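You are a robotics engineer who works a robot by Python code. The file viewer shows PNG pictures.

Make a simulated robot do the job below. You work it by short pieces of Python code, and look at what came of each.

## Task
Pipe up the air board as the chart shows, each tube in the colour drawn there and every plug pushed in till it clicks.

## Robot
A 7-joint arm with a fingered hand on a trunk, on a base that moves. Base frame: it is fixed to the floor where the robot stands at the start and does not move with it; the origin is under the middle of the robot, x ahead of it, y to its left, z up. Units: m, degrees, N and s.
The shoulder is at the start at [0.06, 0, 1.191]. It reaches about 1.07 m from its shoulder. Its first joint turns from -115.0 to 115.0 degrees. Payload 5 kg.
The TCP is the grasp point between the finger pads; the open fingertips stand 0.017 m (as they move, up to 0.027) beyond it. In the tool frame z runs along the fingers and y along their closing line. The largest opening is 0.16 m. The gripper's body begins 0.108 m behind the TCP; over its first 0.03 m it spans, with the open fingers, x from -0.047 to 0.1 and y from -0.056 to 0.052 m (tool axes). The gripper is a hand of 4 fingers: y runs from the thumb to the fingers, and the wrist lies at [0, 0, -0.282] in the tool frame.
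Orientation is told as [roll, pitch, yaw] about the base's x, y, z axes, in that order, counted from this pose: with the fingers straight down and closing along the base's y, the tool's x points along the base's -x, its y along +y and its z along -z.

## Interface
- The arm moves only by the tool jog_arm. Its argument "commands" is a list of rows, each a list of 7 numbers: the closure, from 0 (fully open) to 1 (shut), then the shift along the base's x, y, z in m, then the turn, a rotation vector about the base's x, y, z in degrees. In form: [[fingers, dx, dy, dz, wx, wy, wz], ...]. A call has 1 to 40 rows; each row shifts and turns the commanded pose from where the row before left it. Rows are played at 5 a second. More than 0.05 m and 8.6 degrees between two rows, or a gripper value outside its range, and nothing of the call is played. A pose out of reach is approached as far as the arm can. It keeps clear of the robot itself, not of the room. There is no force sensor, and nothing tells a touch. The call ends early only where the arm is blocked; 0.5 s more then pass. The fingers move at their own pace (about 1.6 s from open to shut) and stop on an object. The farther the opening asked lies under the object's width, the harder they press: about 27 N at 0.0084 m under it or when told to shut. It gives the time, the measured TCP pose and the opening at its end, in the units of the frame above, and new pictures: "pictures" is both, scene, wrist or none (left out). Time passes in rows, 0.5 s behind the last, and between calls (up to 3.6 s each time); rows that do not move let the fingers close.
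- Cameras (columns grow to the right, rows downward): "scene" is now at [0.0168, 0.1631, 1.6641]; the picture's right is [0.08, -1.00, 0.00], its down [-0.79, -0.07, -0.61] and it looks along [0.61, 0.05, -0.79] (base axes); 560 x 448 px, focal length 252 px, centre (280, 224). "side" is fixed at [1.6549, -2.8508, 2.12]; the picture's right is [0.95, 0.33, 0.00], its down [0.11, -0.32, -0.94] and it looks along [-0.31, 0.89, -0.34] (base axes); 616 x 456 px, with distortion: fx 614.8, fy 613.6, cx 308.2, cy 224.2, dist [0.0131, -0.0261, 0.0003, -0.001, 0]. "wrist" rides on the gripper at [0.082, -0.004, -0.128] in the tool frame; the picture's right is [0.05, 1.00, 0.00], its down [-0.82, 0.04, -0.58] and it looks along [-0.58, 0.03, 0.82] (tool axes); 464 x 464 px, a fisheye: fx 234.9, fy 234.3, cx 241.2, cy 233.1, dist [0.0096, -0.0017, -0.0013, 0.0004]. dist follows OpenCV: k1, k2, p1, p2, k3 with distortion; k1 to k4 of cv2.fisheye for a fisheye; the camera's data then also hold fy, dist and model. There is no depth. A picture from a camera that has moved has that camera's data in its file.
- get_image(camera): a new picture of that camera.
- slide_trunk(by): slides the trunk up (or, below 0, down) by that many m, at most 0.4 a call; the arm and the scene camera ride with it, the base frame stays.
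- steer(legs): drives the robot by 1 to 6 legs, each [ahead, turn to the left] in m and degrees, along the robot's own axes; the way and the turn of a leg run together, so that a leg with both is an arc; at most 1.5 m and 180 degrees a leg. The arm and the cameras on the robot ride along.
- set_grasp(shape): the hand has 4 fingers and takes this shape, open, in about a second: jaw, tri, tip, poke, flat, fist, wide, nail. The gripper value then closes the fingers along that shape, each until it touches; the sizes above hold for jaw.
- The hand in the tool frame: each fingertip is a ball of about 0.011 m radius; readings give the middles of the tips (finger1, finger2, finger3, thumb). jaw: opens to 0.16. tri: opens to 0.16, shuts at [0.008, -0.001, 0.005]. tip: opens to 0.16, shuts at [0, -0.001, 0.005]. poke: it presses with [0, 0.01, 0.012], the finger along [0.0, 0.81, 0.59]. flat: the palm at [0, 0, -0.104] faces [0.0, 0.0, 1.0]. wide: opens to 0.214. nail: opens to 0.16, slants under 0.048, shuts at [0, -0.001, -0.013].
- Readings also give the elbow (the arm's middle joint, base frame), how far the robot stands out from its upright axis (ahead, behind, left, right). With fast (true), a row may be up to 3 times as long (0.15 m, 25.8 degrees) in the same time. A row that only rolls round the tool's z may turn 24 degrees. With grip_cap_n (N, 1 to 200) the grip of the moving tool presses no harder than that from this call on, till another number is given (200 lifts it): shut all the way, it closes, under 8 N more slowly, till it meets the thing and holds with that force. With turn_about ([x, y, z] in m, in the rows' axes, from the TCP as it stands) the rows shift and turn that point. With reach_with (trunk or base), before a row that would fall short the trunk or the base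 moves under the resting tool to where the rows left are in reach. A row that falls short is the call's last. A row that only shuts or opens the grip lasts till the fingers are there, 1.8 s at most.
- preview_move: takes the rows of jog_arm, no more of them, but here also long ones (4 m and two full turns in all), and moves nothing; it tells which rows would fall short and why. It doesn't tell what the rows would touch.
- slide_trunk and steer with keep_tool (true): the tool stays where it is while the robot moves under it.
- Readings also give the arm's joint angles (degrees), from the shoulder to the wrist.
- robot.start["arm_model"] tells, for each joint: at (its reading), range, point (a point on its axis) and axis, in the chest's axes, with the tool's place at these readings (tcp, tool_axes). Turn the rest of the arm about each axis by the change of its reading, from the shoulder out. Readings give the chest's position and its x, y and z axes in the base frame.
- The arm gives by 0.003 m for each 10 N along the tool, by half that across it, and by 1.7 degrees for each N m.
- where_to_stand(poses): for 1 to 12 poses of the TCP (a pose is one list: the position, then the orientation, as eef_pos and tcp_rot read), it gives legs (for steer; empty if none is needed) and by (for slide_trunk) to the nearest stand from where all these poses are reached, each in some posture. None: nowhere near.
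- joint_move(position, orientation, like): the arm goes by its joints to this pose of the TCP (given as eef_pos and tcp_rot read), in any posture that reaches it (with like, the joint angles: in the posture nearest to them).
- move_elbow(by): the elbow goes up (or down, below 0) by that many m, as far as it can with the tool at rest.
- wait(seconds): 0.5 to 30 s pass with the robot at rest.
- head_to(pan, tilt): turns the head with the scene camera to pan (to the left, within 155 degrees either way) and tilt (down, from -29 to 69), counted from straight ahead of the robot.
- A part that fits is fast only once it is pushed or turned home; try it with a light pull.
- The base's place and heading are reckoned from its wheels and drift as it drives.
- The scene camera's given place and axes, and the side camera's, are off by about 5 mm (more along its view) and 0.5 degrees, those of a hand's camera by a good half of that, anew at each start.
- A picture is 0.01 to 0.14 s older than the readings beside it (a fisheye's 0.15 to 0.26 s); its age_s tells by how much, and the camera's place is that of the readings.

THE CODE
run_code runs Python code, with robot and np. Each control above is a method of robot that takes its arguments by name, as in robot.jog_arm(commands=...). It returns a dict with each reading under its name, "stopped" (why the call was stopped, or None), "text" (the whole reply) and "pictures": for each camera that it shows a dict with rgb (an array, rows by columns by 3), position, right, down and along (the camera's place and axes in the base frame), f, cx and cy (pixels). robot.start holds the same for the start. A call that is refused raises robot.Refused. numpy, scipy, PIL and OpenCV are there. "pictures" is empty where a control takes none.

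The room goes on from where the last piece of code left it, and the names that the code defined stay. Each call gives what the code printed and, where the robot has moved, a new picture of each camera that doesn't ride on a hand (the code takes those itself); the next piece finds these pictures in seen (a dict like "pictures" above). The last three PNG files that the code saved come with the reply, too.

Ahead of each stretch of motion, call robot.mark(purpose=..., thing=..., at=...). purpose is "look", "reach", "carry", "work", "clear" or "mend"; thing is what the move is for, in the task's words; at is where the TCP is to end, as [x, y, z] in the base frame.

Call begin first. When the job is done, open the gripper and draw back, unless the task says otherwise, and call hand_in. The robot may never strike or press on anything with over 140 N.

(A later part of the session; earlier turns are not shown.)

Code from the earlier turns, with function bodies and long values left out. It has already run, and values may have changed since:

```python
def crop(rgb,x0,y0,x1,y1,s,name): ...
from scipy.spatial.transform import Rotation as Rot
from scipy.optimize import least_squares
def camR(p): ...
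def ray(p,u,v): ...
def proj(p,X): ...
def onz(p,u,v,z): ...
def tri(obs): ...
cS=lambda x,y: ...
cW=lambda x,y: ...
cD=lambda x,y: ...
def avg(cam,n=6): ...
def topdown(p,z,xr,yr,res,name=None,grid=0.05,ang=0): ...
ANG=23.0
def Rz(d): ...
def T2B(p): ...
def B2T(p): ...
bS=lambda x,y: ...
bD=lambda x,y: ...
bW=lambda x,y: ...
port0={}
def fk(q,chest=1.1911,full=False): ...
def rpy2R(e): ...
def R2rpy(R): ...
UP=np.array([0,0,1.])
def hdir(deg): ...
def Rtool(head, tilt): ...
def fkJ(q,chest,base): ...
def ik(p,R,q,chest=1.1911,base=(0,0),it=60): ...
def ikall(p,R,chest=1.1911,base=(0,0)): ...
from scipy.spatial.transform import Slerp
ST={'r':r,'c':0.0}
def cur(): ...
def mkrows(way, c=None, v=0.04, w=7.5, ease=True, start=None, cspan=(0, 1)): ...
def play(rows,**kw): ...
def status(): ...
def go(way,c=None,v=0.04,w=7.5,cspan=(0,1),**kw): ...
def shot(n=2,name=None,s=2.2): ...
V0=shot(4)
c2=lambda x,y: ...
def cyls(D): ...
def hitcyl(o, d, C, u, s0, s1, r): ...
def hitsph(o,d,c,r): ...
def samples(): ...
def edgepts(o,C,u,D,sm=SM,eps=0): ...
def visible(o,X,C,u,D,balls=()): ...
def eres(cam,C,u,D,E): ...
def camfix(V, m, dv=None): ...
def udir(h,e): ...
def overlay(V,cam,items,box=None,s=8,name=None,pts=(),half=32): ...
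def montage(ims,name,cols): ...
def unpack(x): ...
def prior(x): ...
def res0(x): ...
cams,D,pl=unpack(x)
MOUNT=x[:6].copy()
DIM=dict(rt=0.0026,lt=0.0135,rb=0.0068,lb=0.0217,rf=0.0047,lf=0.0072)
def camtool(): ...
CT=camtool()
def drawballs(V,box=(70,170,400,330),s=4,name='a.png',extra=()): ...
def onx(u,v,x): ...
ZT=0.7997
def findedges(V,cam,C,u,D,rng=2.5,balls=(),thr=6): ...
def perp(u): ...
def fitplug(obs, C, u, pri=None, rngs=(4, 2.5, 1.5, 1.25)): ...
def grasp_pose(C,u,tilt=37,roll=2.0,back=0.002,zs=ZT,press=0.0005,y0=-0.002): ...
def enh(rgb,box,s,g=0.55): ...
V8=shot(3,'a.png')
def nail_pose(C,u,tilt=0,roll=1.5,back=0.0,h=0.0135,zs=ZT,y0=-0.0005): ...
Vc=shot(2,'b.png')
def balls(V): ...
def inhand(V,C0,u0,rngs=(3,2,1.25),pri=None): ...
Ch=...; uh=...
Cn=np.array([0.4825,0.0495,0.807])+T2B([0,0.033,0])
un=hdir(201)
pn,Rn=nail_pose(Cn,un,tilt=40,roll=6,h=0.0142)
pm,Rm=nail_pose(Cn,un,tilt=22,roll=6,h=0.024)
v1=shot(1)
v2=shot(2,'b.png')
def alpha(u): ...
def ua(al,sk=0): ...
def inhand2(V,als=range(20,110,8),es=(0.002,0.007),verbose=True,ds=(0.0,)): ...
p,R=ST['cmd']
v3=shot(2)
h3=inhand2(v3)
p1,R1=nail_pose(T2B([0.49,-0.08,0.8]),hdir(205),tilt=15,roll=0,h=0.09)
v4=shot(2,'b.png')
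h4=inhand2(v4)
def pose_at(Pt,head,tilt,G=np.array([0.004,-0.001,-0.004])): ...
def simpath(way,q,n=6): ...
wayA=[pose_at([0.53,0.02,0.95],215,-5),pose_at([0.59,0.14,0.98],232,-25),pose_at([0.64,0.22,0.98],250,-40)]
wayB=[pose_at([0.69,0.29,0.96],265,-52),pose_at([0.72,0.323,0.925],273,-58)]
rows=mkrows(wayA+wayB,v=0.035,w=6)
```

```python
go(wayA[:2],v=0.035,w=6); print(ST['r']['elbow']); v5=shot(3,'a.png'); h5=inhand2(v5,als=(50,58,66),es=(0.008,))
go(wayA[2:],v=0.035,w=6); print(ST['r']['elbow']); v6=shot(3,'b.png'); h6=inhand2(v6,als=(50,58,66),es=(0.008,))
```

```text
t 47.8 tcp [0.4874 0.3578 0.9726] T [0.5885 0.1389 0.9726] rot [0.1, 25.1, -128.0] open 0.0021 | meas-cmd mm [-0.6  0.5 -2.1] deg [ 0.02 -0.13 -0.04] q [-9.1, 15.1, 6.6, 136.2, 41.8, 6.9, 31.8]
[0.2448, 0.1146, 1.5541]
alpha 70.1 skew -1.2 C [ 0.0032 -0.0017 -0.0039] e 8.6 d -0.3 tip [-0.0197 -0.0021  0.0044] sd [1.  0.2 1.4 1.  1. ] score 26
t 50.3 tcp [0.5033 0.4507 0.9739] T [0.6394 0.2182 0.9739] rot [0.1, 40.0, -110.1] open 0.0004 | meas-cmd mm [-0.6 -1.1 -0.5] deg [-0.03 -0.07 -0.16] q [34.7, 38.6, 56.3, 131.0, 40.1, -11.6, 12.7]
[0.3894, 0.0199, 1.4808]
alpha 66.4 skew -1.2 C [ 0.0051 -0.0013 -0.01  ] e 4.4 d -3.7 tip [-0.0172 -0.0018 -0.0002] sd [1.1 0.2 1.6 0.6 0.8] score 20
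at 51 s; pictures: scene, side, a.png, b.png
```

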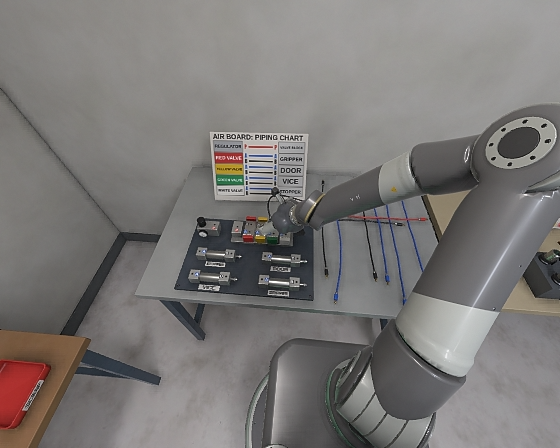

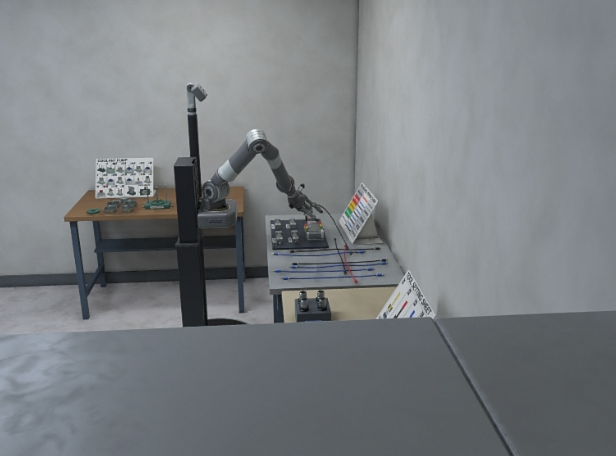

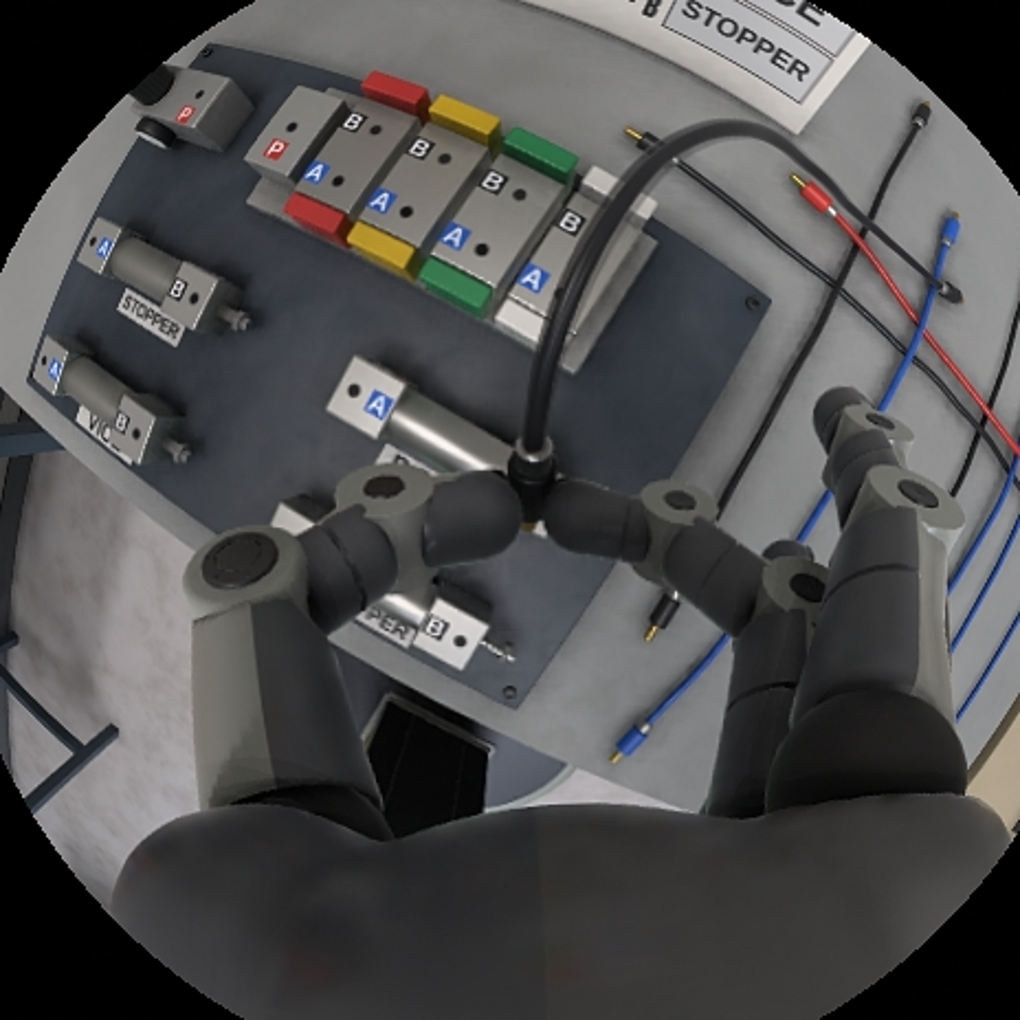

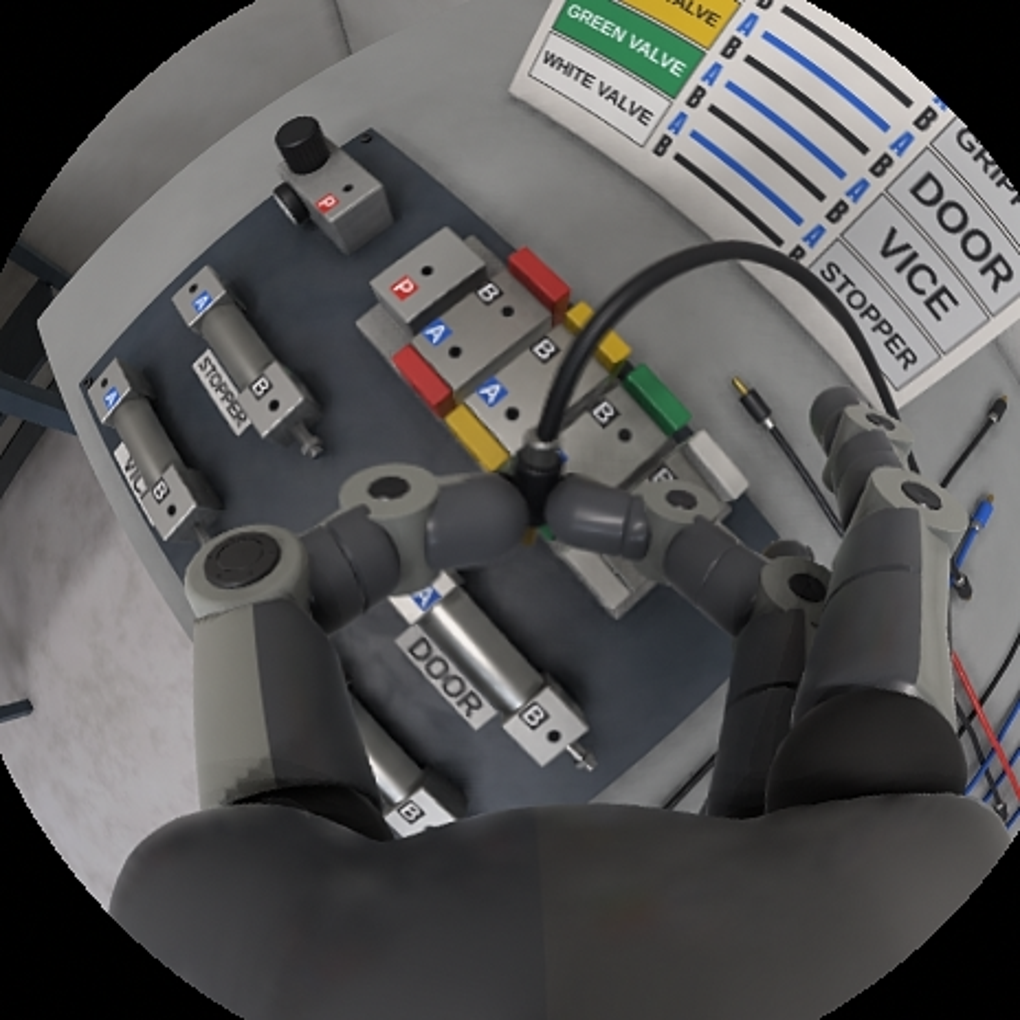

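```python
montage([enh(v['rgb'],(200,180,285,265),7) for v in (v4,v5,v6)]+[overlay(v6,CT,[h6],box=(200,180,285,265),s=7)],'a.png',2)
def holec(V,u,v,rad=6):
    # centre of the dark disc near (u,v)
    g=V['rgb'].astype(float).mean(2)
    for it in range(3):
        x0,y0=int(round(u)),int(round(v)); w=g[y0-rad:y0+rad+1,x0-rad:x0+rad+1]; Y,X=np.mgrid[y0-rad:y0+rad+1,x0-rad:x0+rad+1]
        rr=np.hypot(X-u,Y-v); bg=np.median(w[(rr>rad-1.5)&(rr<=rad)]); lo=w[rr<rad-2].min()
        m=np.clip((bg-w-0.25*(bg-lo))/(0.5*(bg-lo)+1e-6),0,1)*(rr<rad-.8); u,v=(m*X).sum()/m.sum(),(m*Y).sum()/m.sum()
    return u,v,np.sqrt(m.sum()/np.pi)
o5={'regP':(200,93),'P':(291,127),'RB':(375,130),'RA':(338,180),'YB':(445,158),'YA':(406,211),'GB':(519,194),'GA':(482,249),'stA':(93,242),'stB':(194,298),'viA':(45,360),'viB':(136,433),'doA':(353,390),'grB':(460,641)}
o6={'regP':(347,188),'P':(427,270),'RB':(507,311),'RA':(455,352),'YA':(512,413),'GB':(625,435),'stA':(192,288),'stB':(273,405),'viA':(104,382),'viB':(171,510),'doB':(554,736)}
HOBS=[]
for V,o in ((v5,o5),(v6,o6)):
    d={}
    for k,(x,y) in o.items():
        u_,v_,rr=holec(V,x/2.2-.5,y/2.2-.5,5); d[k]=(u_,v_)
    HOBS.append((V,d))
for k in o5:
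    if k in o6:
        X,e=tri([(camfix(V,MOUNT),*d[k]) for V,d in HOBS]); print(k,X,B2T(X),e)
Sx=avg('side',4); crop(Sx['rgb'],270,170,380,280,10,'b.png')
```

```text
regP [0.4556 0.7112 0.8436] [0.6973 0.4766 0.8436] [array([-0.1,  0.1]), array([ 0.1, -0. ])]
P [0.492  0.6166 0.847 ] [0.6939 0.3754 0.847 ] [array([-0.1,  0.1]), array([ 0.1, -0.1])]
RB [0.5301 0.5716 0.8494] [0.7113 0.319  0.8494] [array([-0.1,  0.1]), array([ 0.2, -0.1])]
RA [0.4939 0.5559 0.8496] [0.6718 0.3187 0.8496] [array([-0.2,  0.2]), array([ 0.3, -0.1])]
YA [0.5136 0.5102 0.8504] [0.6721 0.269  0.8504] [array([-0.2,  0.2]), array([ 0.2, -0.1])]
GB [0.5689 0.4803 0.8514] [0.7113 0.2199 0.8514] [array([-0.1,  0.1]), array([ 0.2, -0.1])]
stA [0.3352 0.6702 0.8559] [0.5704 0.4859 0.8559] [array([ 0.1, -0. ]), array([-0.1,  0. ])]
stB [0.3782 0.5665 0.8407] [0.5695 0.3738 0.8407] [array([-0.2,  0.2]), array([ 0.3, -0.1])]
viA [0.2399 0.6429 0.8469] [0.4721 0.498  0.8469] [array([-0.1,  0.1]), array([ 0.2, -0. ])]
viB [0.2891 0.5274 0.8414] [0.4722 0.3725 0.8414] [array([-0.2,  0.2]), array([ 0.3, -0.1])]
at 54 s; pictures: a.png, b.png
```

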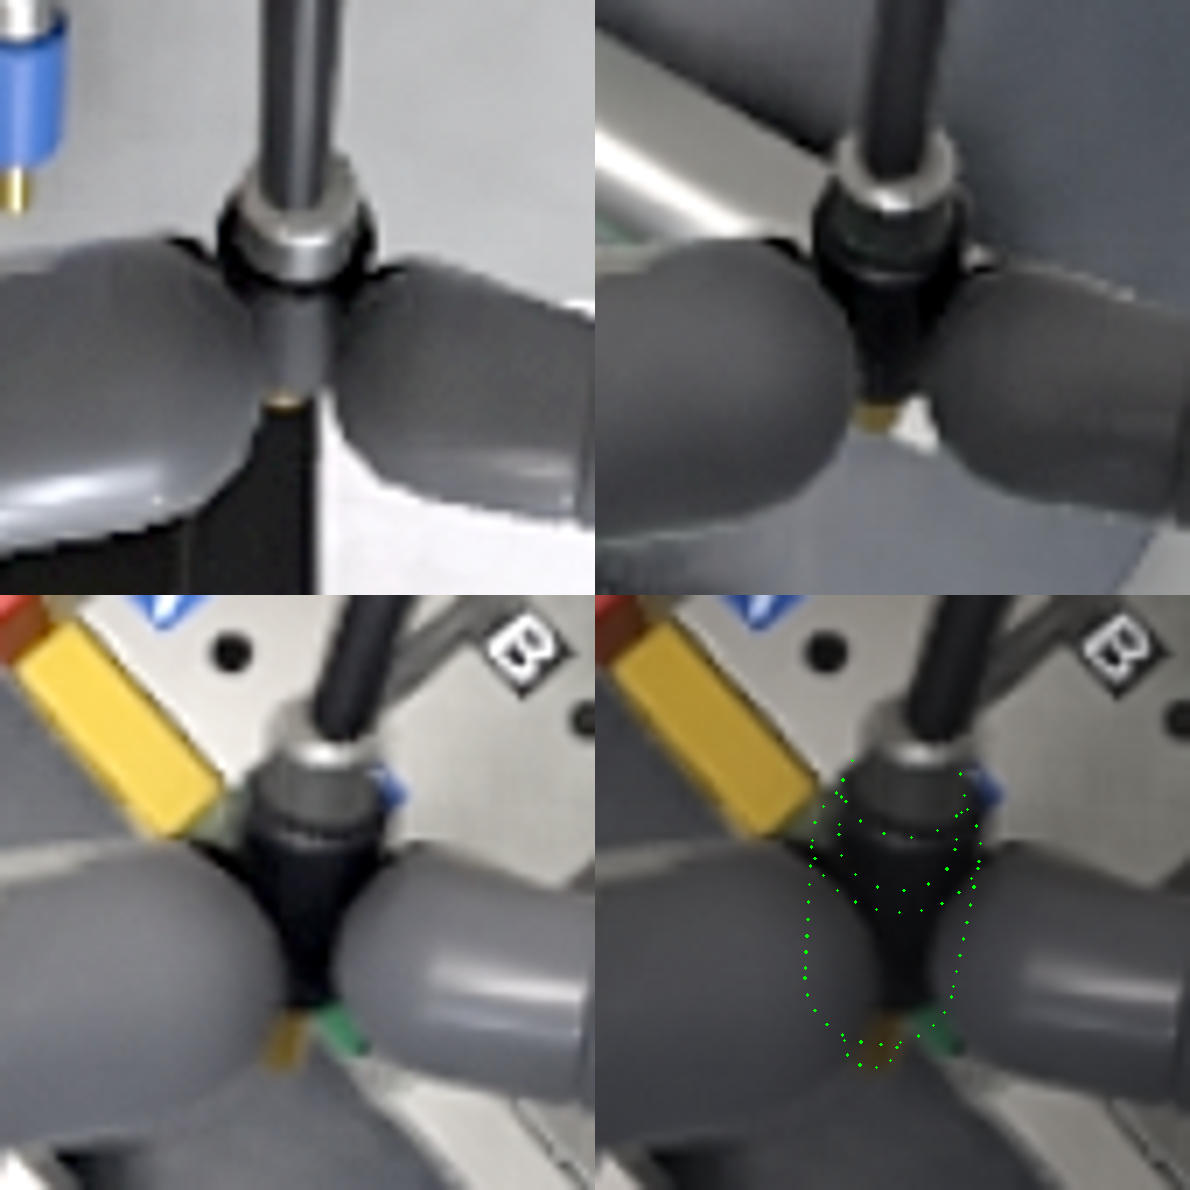

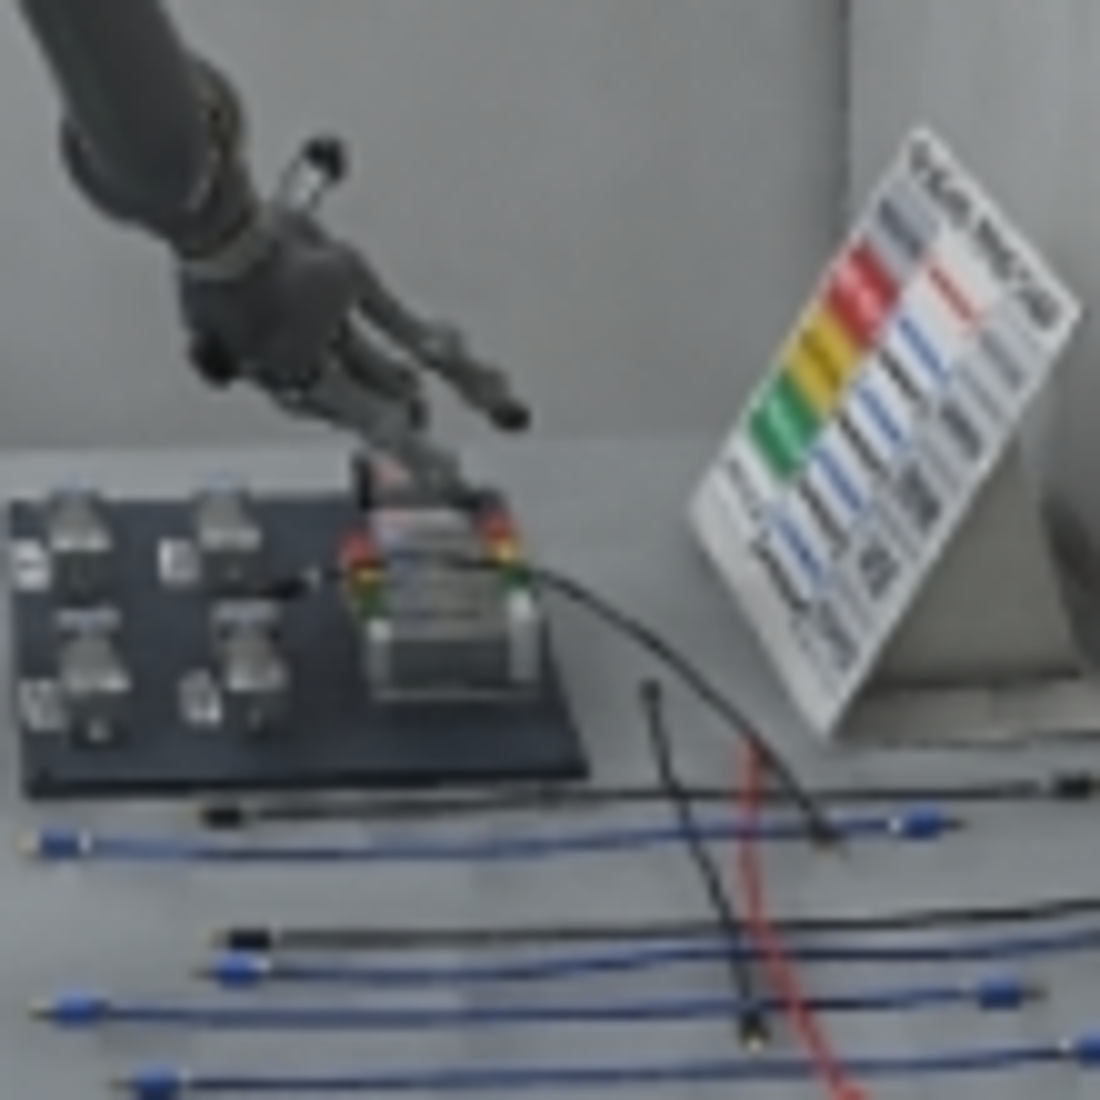

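```python
v7=shot(3,'a.png')
Sc=avg('scene',4); crop(Sc['rgb'],170,180,380,310,6,'b.png')
crop(Sx['rgb'],275,212,340,250,20,'c.png')
```

```text
at 54 s; pictures: a.png, b.png, c.png
```

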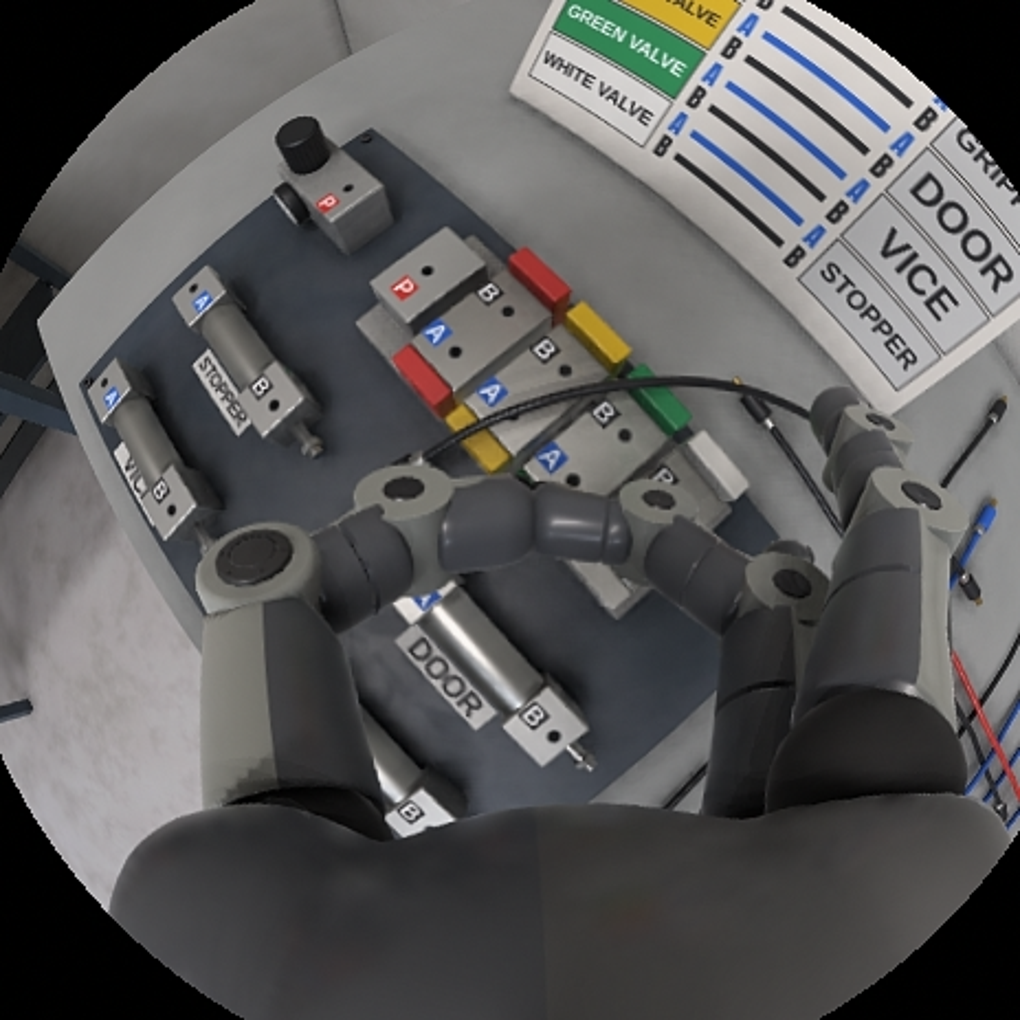

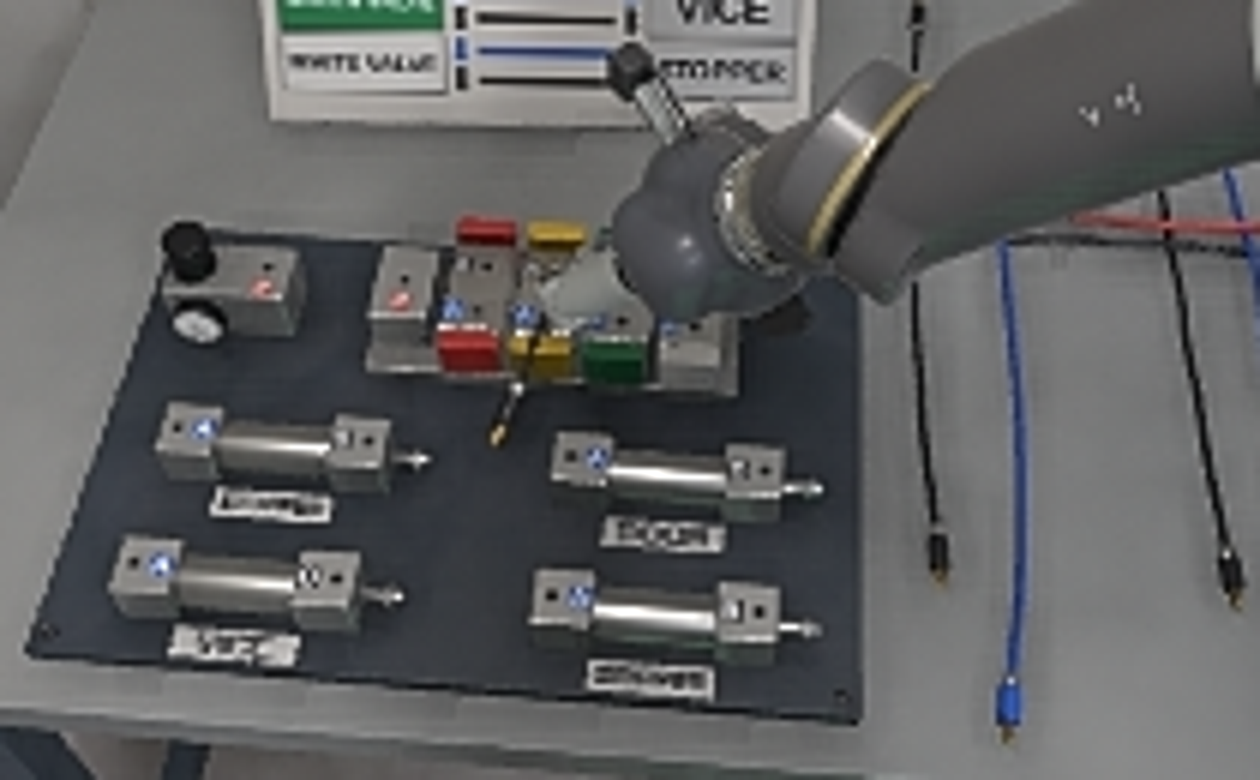

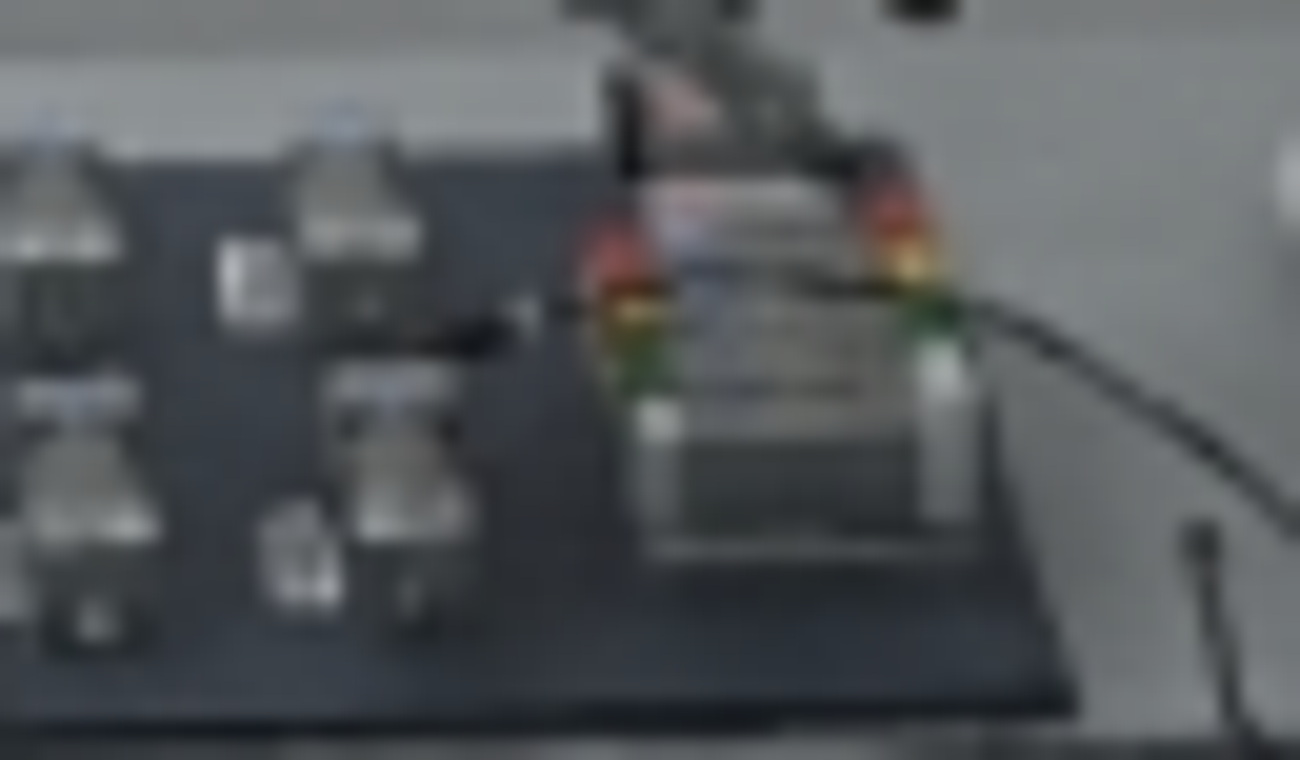

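```python
robot.mark(purpose='mend',thing='black tube, dropped plug',at=[0.44,0.50,0.84])
r=robot.set_grasp(shape='tip'); ST['r']=r; ST['c']=0.0; status()
r=robot.get_image(camera='wrist')
v8=shot(4,'a.png')
enh(v8['rgb'],(130,170,250,270),9,g=0.7).save('b.png')
```

```text
t 54.8 tcp [0.5032 0.4506 0.9737] T [0.6393 0.2182 0.9737] rot [0.1, 40.1, -110.0] open 0.1595 | meas-cmd mm [-0.7 -1.2 -0.7] deg [ 0.07 -0.11 -0.06] q [34.8, 38.8, 56.4, 131.1, 40.0, -11.7, 12.8]
at 55 s; pictures: scene, side, a.png, b.png
```

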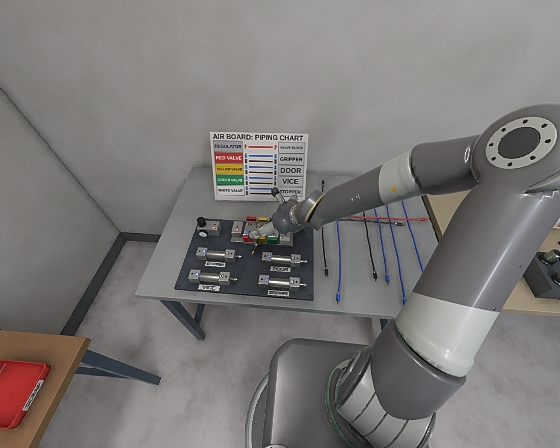

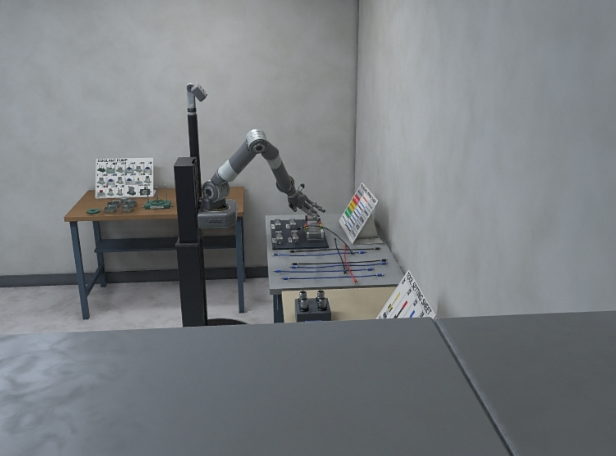

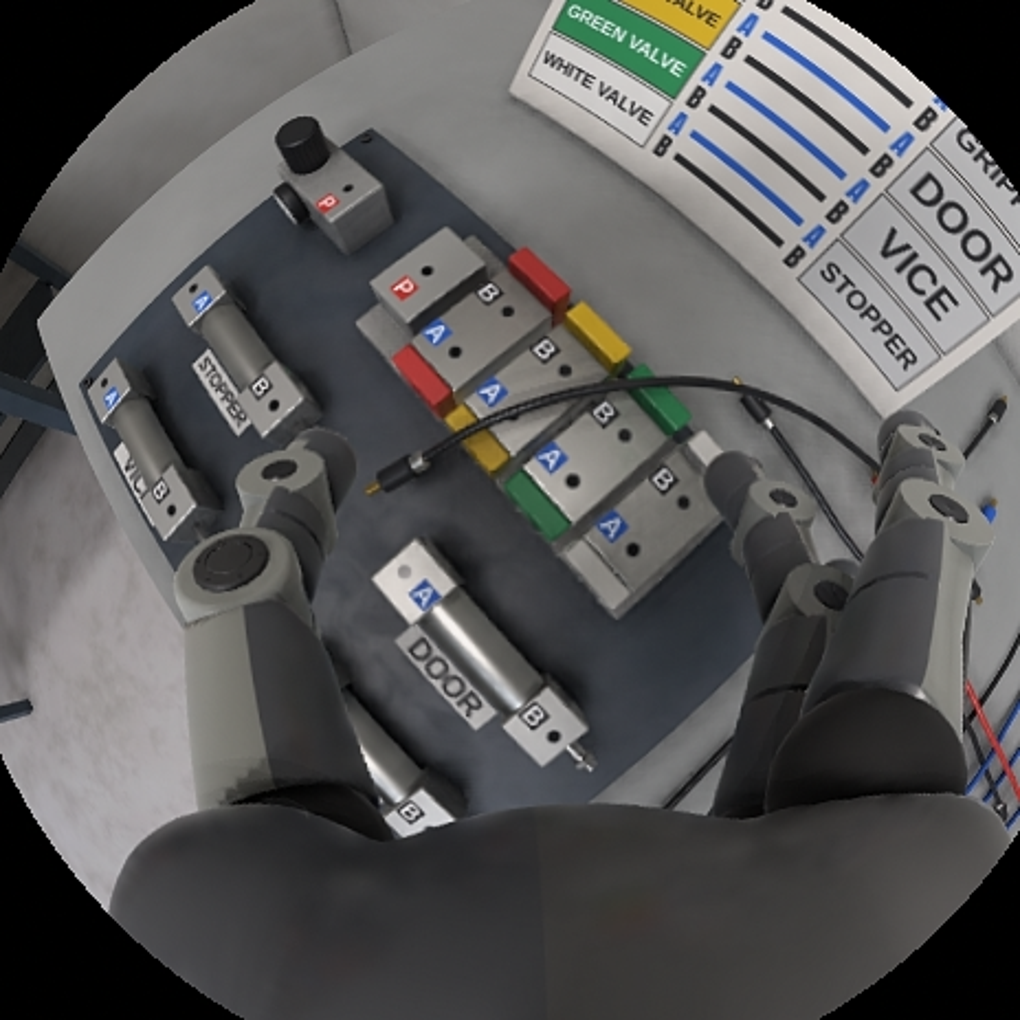

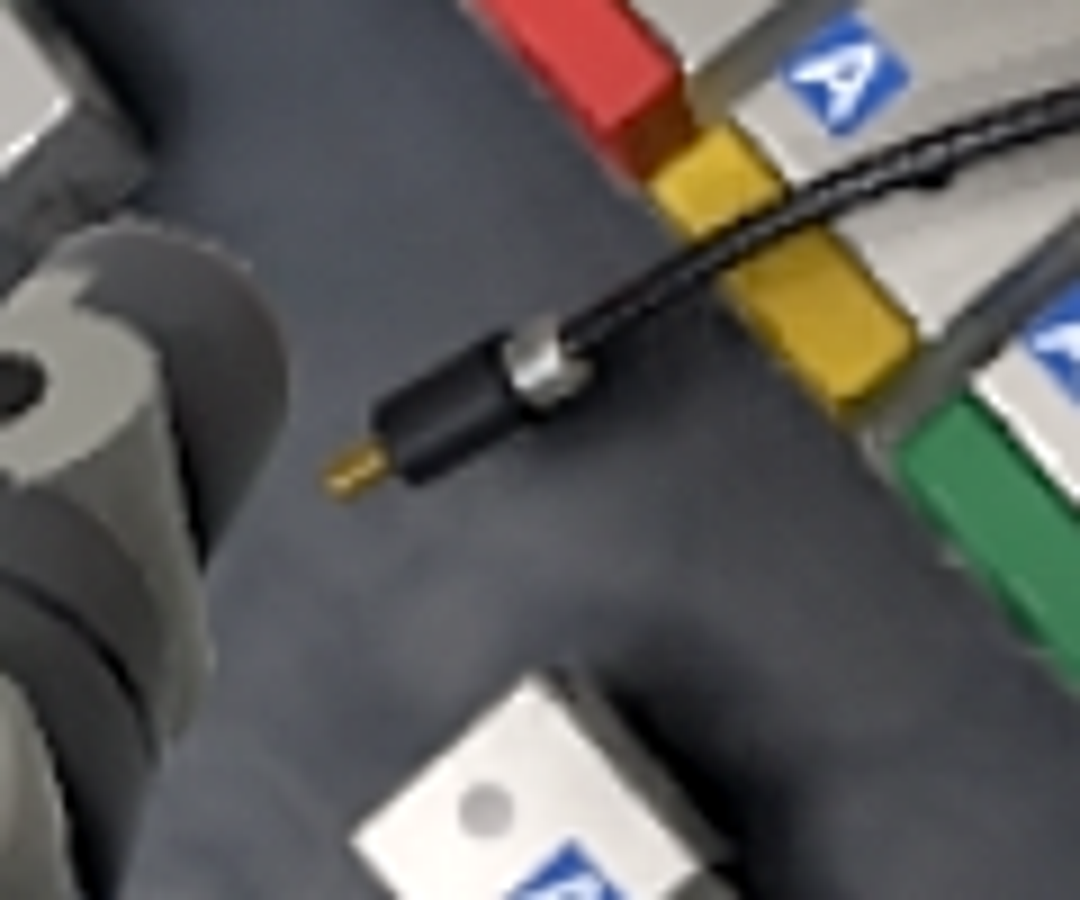

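```python
o8={'YB':(566,370),'GA':(573,481),'WA':(632,549),'WB':(682,502),'GB':(625,435),'RB':(507,311),'RA':(455,352),'P':(427,270),'regP':(347,188),'stB':(273,405),'viB':(171,510),'doB':(554,736),'viA':(104,382),'stA':(192,288)}
d={k:holec(v8,x/2.2-.5,y/2.2-.5,5)[:2] for k,(x,y) in o8.items()}; d['doA']=(130+486/9-.5,170+809/9-.5); d['YA']=HOBS[1][1]['YA']
print({k:np.round(holec(v8,*d[k],5)[2],2) for k in ('GA','WA','WB','GB','doB')},np.linalg.norm(v8['position']-port0['WA']))
HOBS[1]=(v8,d)
HOBS.append((V0,{'grB':holec(V0,200+1034/5-.5,70+310/5-.5,4)[:2],'doB':holec(V0,200+970/5-.5,70+547/5-.5,4)[:2],'grA':holec(V0,200+1243/5-.5,70+380/5-.5,3)[:2],'doA':holec(V0,200+1176/5-.5,70+586/5-.5,3)[:2]}))
HOBS.append((v4,{'grB':holec(v4,82/2.2-.5,430/2.2-.5,5)[:2]}))
PK=list(port0)
def layout(y):
    a0,b0,ang,zv,zp,zr,zc,dAB,pit,aP,bP,aR,bR,ac,dac,bc,dbc,lc=y; L={}
    for i,k in enumerate('RYGW'): L[k+'B']=(0,-i*pit,zv); L[k+'A']=(-dAB,-i*pit,zv)
    L['P']=(aP,bP,zp); L['regP']=(aR,bR,zr)
    for k,i,j in (('do',0,0),('gr',1,0),('st',0,1),('vi',1,1)): L[k+'A']=(ac-i*dac,bc+j*dbc,zc); L[k+'B']=(ac-i*dac,bc+j*dbc-lc,zc)
    R=Rz(ang); return {k:(R@np.array(v)+[a0,b0,0])*1e-3 for k,v in L.items()}
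YB_=np.array([530,571.6,23,850,850,845,841,40,50,-18,56,-14,158,-141,98,-73,252,125.])
def boardBA(useplugs=True):
    global YB_,PORT,MOUNT
    nv=len(HOBS)
    def res(x):
        L=layout(x[6:24]); R=[(x[:6]-M0)/MS,(x[24:].reshape(nv,6)/[.7,.7,.7,.12,.12,.12]).ravel()]
        for i,(V,d) in enumerate(HOBS):
            cam=camfix(V,x[:6],x[24+6*i:30+6*i]); e=((proj(cam,np.array([L[k] for k in d]))-np.array(list(d.values())))/.15).ravel(); R.append(e/(1+(e/2)**2)**.25)
        return np.concatenate(R)
    s=least_squares(res,np.r_[MOUNT,YB_,np.zeros(6*nv)]); x=s.x; YB_=x[6:24]; PORT=layout(YB_); MOUNT=x[:6]
    sd=np.sqrt(np.diag(np.linalg.inv(s.jac.T@s.jac)))
    print('mount',np.round(MOUNT,2),'rms',np.std(s.fun)); print(np.round(YB_,1)); print(np.round(sd[6:24],1)); return x
M0=MOUNT.copy(); MS=np.array([.6,.8,1.0,.15,.15,.15])
x=boardBA()
for k in PK: print(k,B2T(PORT[k]))
cam8=camfix(v8,MOUNT,x[30:36])
topdown(cam8,0.850,(0.60,0.82),(0.10,0.58),0.00035,'a.png',0.02,ang=ANG)
```

```text
{'GA': np.float64(3.09), 'WA': np.float64(2.96), 'WB': np.float64(2.77), 'GB': np.float64(2.85), 'doB': np.float64(2.78)} 0.2869447993881225
mount [-2.45 -0.78  0.45 -0.09 -0.09 -0.03] rms 1.033626178537448
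[ 529.2  566.    23.5  857.8  855.5  853.5  848.1   38.1   48.   -16.7   54.3  -13.3  150.3 -137.2   94.9  -72.5  250.   123. ]
[0.9 1.6 0.1 1.8 2.6 3.6 1.4 0.3 0.3 0.6 1.4 1.  3.4 0.7 0.4 0.7 1.  0.5]
regP [0.6937 0.4643 0.8535]
P [0.6911 0.3683 0.8555]
RB [0.7083 0.3142 0.8578]
RA [0.6702 0.3138 0.8578]
YB [0.7087 0.2662 0.8578]
YA [0.6706 0.2659 0.8578]
GB [0.7092 0.2182 0.8578]
GA [0.6711 0.2179 0.8578]
WB [0.7096 0.1702 0.8578]
WA [0.6715 0.1699 0.8578]
stA [0.5695 0.4904 0.8481]
stB [0.5706 0.3674 0.8481]
viA [0.4747 0.4895 0.8481]
viB [0.4758 0.3666 0.8481]
doA [0.5718 0.2404 0.8481]
doB [0.5729 0.1174 0.8481]
grA [0.4769 0.2396 0.8481]
grB [0.478  0.1166 0.8481]
at 55 s; pictures: a.png
```

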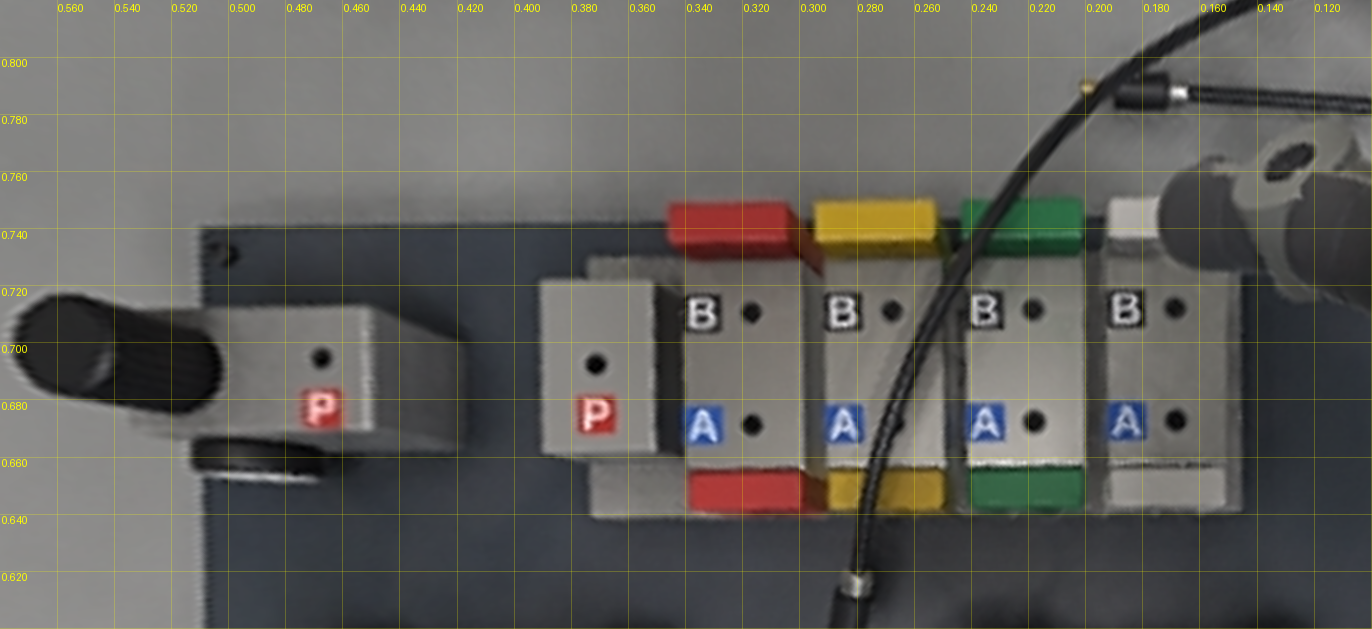

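```python
def fixcam(V,m):
    Rc=Rot.from_rotvec(np.radians(m[3:6])).as_matrix()@camR(V); c=dict(V); c.update(position=V['position']+m[:3]@camR(V)*1e-3,right=Rc[0],down=Rc[1],along=Rc[2]); return c
so={'regP':(268,267),'P':(404,278),'RB':(488,266),'GA':(623,321),'stA':(177,428),'stB':(370,441),'viA':(133,562),'viB':(336,579),'doA':(571,456),'doB':(765,470),'grA':(551,595),'grB':(759,611)}
uvS=np.array([(170+x_/6-.5,180+y_/6-.5) for x_,y_ in so.values()]+[(170+1009/6-.5,180+703/6-.5),(170+1231/6-.5,180+573/6-.5)]); XS=np.array([PORT[k] for k in so]+[pl[1][0],pl[2][0]])
s=least_squares(lambda m:np.r_[((proj(fixcam(Sc,m),XS)-uvS)/.3).ravel(),m[:3]/5,m[3:]/.5],np.zeros(6)); MSC=s.x; print(MSC,np.round(s.fun,1))
SC=fixcam(Sc,MSC)
tip,e=tri([(cam8,130+328/9-.5,170+486/9-.5),(SC,170+495/6-.5,180+442/6-.5)]); print(B2T(tip),e)
fer,e=tri([(cam8,130+543/9-.5,170+366/9-.5),(SC,170+516/6-.5,180+389/6-.5)]); print(B2T(fer),e,np.linalg.norm(tip-fer))
u=(tip-fer)/np.linalg.norm(tip-fer); C=fer+u*.0145
C,u,sd,rms,n=fitplug([(v8,cam8,())],C,u,pri=lambda c,v:np.r_[(proj(SC,c+v*.0235)-[170+495/6-.5,180+442/6-.5])/.4,(proj(SC,c-v*.0145)-[170+516/6-.5,180+389/6-.5])/.4],rngs=(2,1.25)); print(B2T(C),B2T(u),sd,rms)
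overlay(v8,cam8,[(C,u)],name='a.png')
```

```text
[ 3.4273 -7.6969 -6.3357  0.1837 -0.1195  0.772 ] [-1.1  1.1 -0.1  1.9 -0.6 -0.2 -0.8  0.2  0.7 -1.6 -0.3 -0.6  0.6 -0.8  0.7 -1.1 -1.2 -0.3 -0.4  0.4 -0.8 -0.3 -0.8  0.2  5.8  1.  -2.  -0.2  0.7
 -1.5 -1.3  0.4 -0.2  1.5]
[0.5817 0.2898 0.8401] [array([0., 0.]), array([-0.1, -0. ])]
[0.6156 0.2799 0.851 ] [array([-0., -0.]), array([0.1, 0. ])] 0.03699187748500658
[0.6036 0.2842 0.8446] [-0.927   0.2502 -0.2793] [0.3429 0.3842 1.6515 0.6691 1.4651] 0.5056817195681685
at 55 s; pictures: a.png
```

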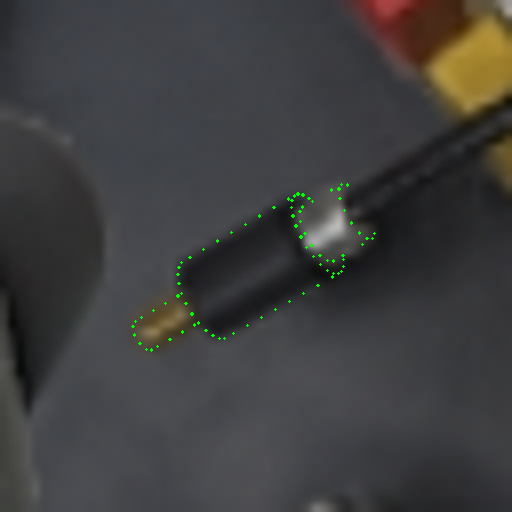

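```python
def mkboxes():
    T={k:B2T(v) for k,v in PORT.items()}; zv=T['RB'][2]; zc=T['grA'][2]; aB=T['YB'][0]; bR=T['RB'][1]; bW=T['WB'][1]
    B={'table':(0.40,1.12,-0.45,0.70,ZT),'plate':(0.432,0.762,0.055,0.565,0.811),'valves':(aB-.054,aB+.019,bW-.022,bR+.022,zv),'fcaps':(aB-.069,aB-.053,bW-.021,bR+.021,zv),'rcaps':(aB+.018,aB+.037,bW-.021,bR+.021,zv+.012),
       'Pblock':(T['P'][0]-.031,T['P'][0]+.031,T['P'][1]-.02,T['P'][1]+.02,T['P'][2]),'mani':(aB-.075,aB+.04,bW-.03,T['P'][1]+.028,0.823),
       'reg':(T['regP'][0]-.024,T['regP'][0]+.02,T['regP'][1]-.017,T['regP'][1]+.072,T['regP'][2]),'knob':(T['regP'][0]-.018,T['regP'][0]+.016,T['regP'][1]+.033,T['regP'][1]+.068,0.893),'gauge':(T['regP'][0]-.04,T['regP'][0]-.022,T['regP'][1]+.015,T['regP'][1]+.06,0.862)}
    for k in ('do','gr','st','vi'):
        a,b,_=T[k+'A']; b2=T[k+'B'][1]
        B[k+'Ah']=(a-.018,a+.018,b-.027,b+.012,zc); B[k+'Bh']=(a-.018,a+.018,b2-.012,b2+.027,zc); B[k+'bar']=(a-.013,a+.013,b2,b,zc-.004); B[k+'rod']=(a-.006,a+.006,b2-.05,b2,zc-.012)
    for i in range(8): B['chart%d'%i]=(0.885+i*.02,1.15,0.095,0.55,ZT+(i+1)*.029)
    return B
BOX=mkboxes()
def handsph(o=0.012,shape='tip',idle=(0,1)):
    S=[]
    def chain(nm,P,Rr):
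        for i in range(len(P)-1):
            for f in np.linspace(0,1,4,endpoint=False): S.append((nm+str(i),np.array(P[i])*(1-f)+np.array(P[i+1])*f,Rr[i]*(1-f)+Rr[i+1]*f))
        for i in (1,2):
            for sx in (-1,1): S.append((nm+'k%d'%i,np.array(P[i])+[sx*.006,0,0],Rr[i]*.92))
    if shape=='tip':
        chain('th',[(0,-.013-o/2,.004),(0,-.027-o*.4,-.018),(0,-.053-o*.3,-.053),(0,-.043,-.105)],[.013,.0135,.016,.016])
        chain('f2',[(0,.011+o/2,.006),(0,.029+o*.4,-.0136),(0,.048+o*.3,-.0525),(0,.036,-.105)],[.011,.012,.014,.014])
        for sx in (-1,1): S+= [('thn',np.array([sx*.005,-.017-o/2,.0195]),.0015),('f2n',np.array([sx*.005,.012+o/2,.0195]),.0015)]
    else:
        chain('th',[(0,-.013-o/2,-.014),(0,-.037-o*.45,-.02),(0,-.061-o*.4,-.055),(0,-.043,-.105)],[.013,.0135,.016,.016])
        chain('f2',[(0,.011+o/2,-.012),(0,.036+o*.45,-.02),(0,.06+o*.4,-.055),(0,.036,-.105)],[.011,.012,.014,.014])
    for nm,x in (('f1',.03),('f3',-.03)):
        if 0 in idle: chain(nm,[(x,.124,-.014),(x,.103,-.031),(x,.0725,-.065),(x,.036,-.105)],[.0115,.012,.014,.014])
        if 1 in idle: chain(nm,[(x,.096,.004),(x,.083,-.017),(x,.062,-.058),(x,.036,-.105)],[.0125,.012,.014,.014])
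    for x in (-.027,0,.027):
        for y in (-.035,0,.033):
            for z in (-.124,-.15): S.append(('palm',np.array([x,y,z]),.021))
    S+=[('cam',np.array([.0825,-.005,-.13]),.021),('cam',np.array([.06,-.005,-.145]),.012)]+[('wrist',np.array([0,0,z]),.05) for z in (-.19,-.23,-.28)]
    return [s[0] for s in S],np.array([s[1] for s in S]),np.array([s[2] for s in S])
def clear(p,R,H=None,plugs=(),top=3,tubes=()):
    nm,X,r=H or handsph(); W=B2T(p+X@R.T); out=[]
    for k,(a0,a1,b0,b1,z) in BOX.items():
        d=np.stack([np.maximum(a0-W[:,0],W[:,0]-a1),np.maximum(b0-W[:,1],W[:,1]-b1),W[:,2]-z],1)
        D=np.linalg.norm(np.maximum(d,0),axis=1)+np.minimum(d.max(1),0)-r; i=D.argmin(); out.append((round(D[i]*1e3,1),k,nm[i]))
    for k in plugs:
        c=B2T(PORT[k]); rr=np.hypot(W[:,0]-c[0],W[:,1]-c[1]); h=W[:,2]-c[2]
        D=np.min([np.hypot(np.maximum(rr-rad,0),np.maximum(h-ht,0)) for rad,ht in ((.007,.022),(.0047,.03),(.003,.06))],0)-r; i=D.argmin(); out.append((round(D[i]*1e3,1),'plug '+k,nm[i]))
    for k,P in tubes:
        D=np.linalg.norm(W[:,None]-B2T(P)[None],axis=2).min(1)-r-.003; i=D.argmin(); out.append((round(D[i]*1e3,1),k,nm[i]))
    return [(float(a),b,c) for a,b,c in sorted(out)[:top]]
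PIN=np.array([0,-0.001,0.005])   # pinch line's middle, tip shape
def pinch_pose(C,u,wdir,al=45,back=0.002,deep=0.0):
    # wdir: side (perp. to the plug) on which the wrist stands
    w=wdir-(wdir@u)*u; w/=np.linalg.norm(w); a=np.radians(al)
    z=np.cos(a)*u-np.sin(a)*w; x=-np.sin(a)*u-np.cos(a)*w; R=np.stack([x,np.cross(z,x),z],1)
    return C-u*back-w*deep-R@PIN,R
def rolled(u,deg):
    w=UP-(UP@u)*u; w/=np.linalg.norm(w); return Rot.from_rotvec(u*np.radians(deg)).as_matrix()@w
Cd,ud=C,u
for al in (45,50,55):
    for roll in (10,20,30,40,50):
        p,R=pinch_pose(Cd,ud,rolled(ud,roll),al); print(al,roll,clear(p,R,handsph(.026)))
for k,th in (('RB',35),('RB',50),('RB',65),('RB',80),('RA',-20),('RA',60),('YA',-20),('P',-40)):
    p,R=pinch_pose(PORT[k]+[0,0,.011],-UP,hdir(203+th),47); print(k,th,clear(p,R))
```

```text
45 10 [(-5.5, 'fcaps', 'thk1'), (-0.1, 'doAh', 'f20'), (4.0, 'dobar', 'f10')]
45 20 [(-11.2, 'fcaps', 'th1'), (-3.6, 'valves', 'th1'), (1.1, 'doAh', 'f20')]
45 30 [(-18.7, 'fcaps', 'th1'), (-13.8, 'valves', 'th1'), (-8.0, 'Pblock', 'th2')]
45 40 [(-20.7, 'fcaps', 'th1'), (-15.6, 'valves', 'th1'), (-12.9, 'Pblock', 'thk2')]
45 50 [(-19.8, 'fcaps', 'th1'), (-18.7, 'valves', 'th1'), (-10.3, 'Pblock', 'thk2')]
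50 10 [(-4.1, 'fcaps', 'thk1'), (-0.3, 'doAh', 'f20'), (5.8, 'dobar', 'f10')]
50 20 [(-8.8, 'fcaps', 'th1'), (-0.3, 'valves', 'th1'), (1.1, 'doAh', 'f20')]
50 30 [(-17.3, 'fcaps', 'th1'), (-9.6, 'valves', 'th1'), (-6.9, 'Pblock', 'th2')]
50 40 [(-18.4, 'fcaps', 'th1'), (-13.5, 'Pblock', 'th2'), (-12.5, 'valves', 'th1')]
50 50 [(-21.2, 'fcaps', 'th1'), (-15.6, 'valves', 'th1'), (-14.0, 'Pblock', 'th2')]
55 10 [(-2.5, 'fcaps', 'thk1'), (-0.4, 'doAh', 'f20'), (7.6, 'dobar', 'f10')]
55 20 [(-6.5, 'fcaps', 'th1'), (1.1, 'doAh', 'f20'), (3.2, 'valves', 'th1')]
55 30 [(-15.5, 'fcaps', 'th1'), (-5.9, 'Pblock', 'thk2'), (-5.3, 'valves', 'th1')]
55 40 [(-16.3, 'fcaps', 'th1'), (-12.6, 'Pblock', 'th2'), (-8.5, 'valves', 'th1')]
55 50 [(-18.8, 'fcaps', 'th1'), (-18.2, 'Pblock', 'th2'), (-12.1, 'valves', 'th1')]
RB 35 [(-21.4, 'rcaps', 'f30'), (-9.4, 'valves', 'f3k1'), (10.6, 'Pblock', 'thn')]
RB 50 [(-11.4, 'rcaps', 'f31'), (-2.0, 'valves', 'thn'), (11.4, 'Pblock', 'thn')]
RB 65 [(-9.2, 'rcaps', 'f20'), (-2.0, 'valves', 'thn'), (13.6, 'Pblock', 'thn')]
RB 80 [(-10.3, 'rcaps', 'f20'), (-2.0, 'valves', 'thn'), (17.3, 'Pblock', 'thn')]
RA -20 [(-2.0, 'valves', 'thn'), (4.2, 'doAh', 'f30'), (4.3, 'fcaps', 'f20')]
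RA 60 [(-19.7, 'rcaps', 'f30'), (-9.4, 'valves', 'f3k1'), (-2.0, 'fcaps', 'thn')]
YA -20 [(-2.0, 'valves', 'thn'), (4.5, 'fcaps', 'f20'), (9.3, 'dobar', 'f30')]
P -40 [(-2.0, 'Pblock', 'thn'), (8.2, 'valves', 'f2n'), (14.7, 'fcaps', 'f30')]
at 55 s; pictures: none, as the robot has not moved
```

```python
crop(v5['rgb'],100,20,310,170,7,'a.png')
crop(v8['rgb'],155,95,345,290,7,'b.png')
```

```text
at 55 s; pictures: a.png, b.png
```

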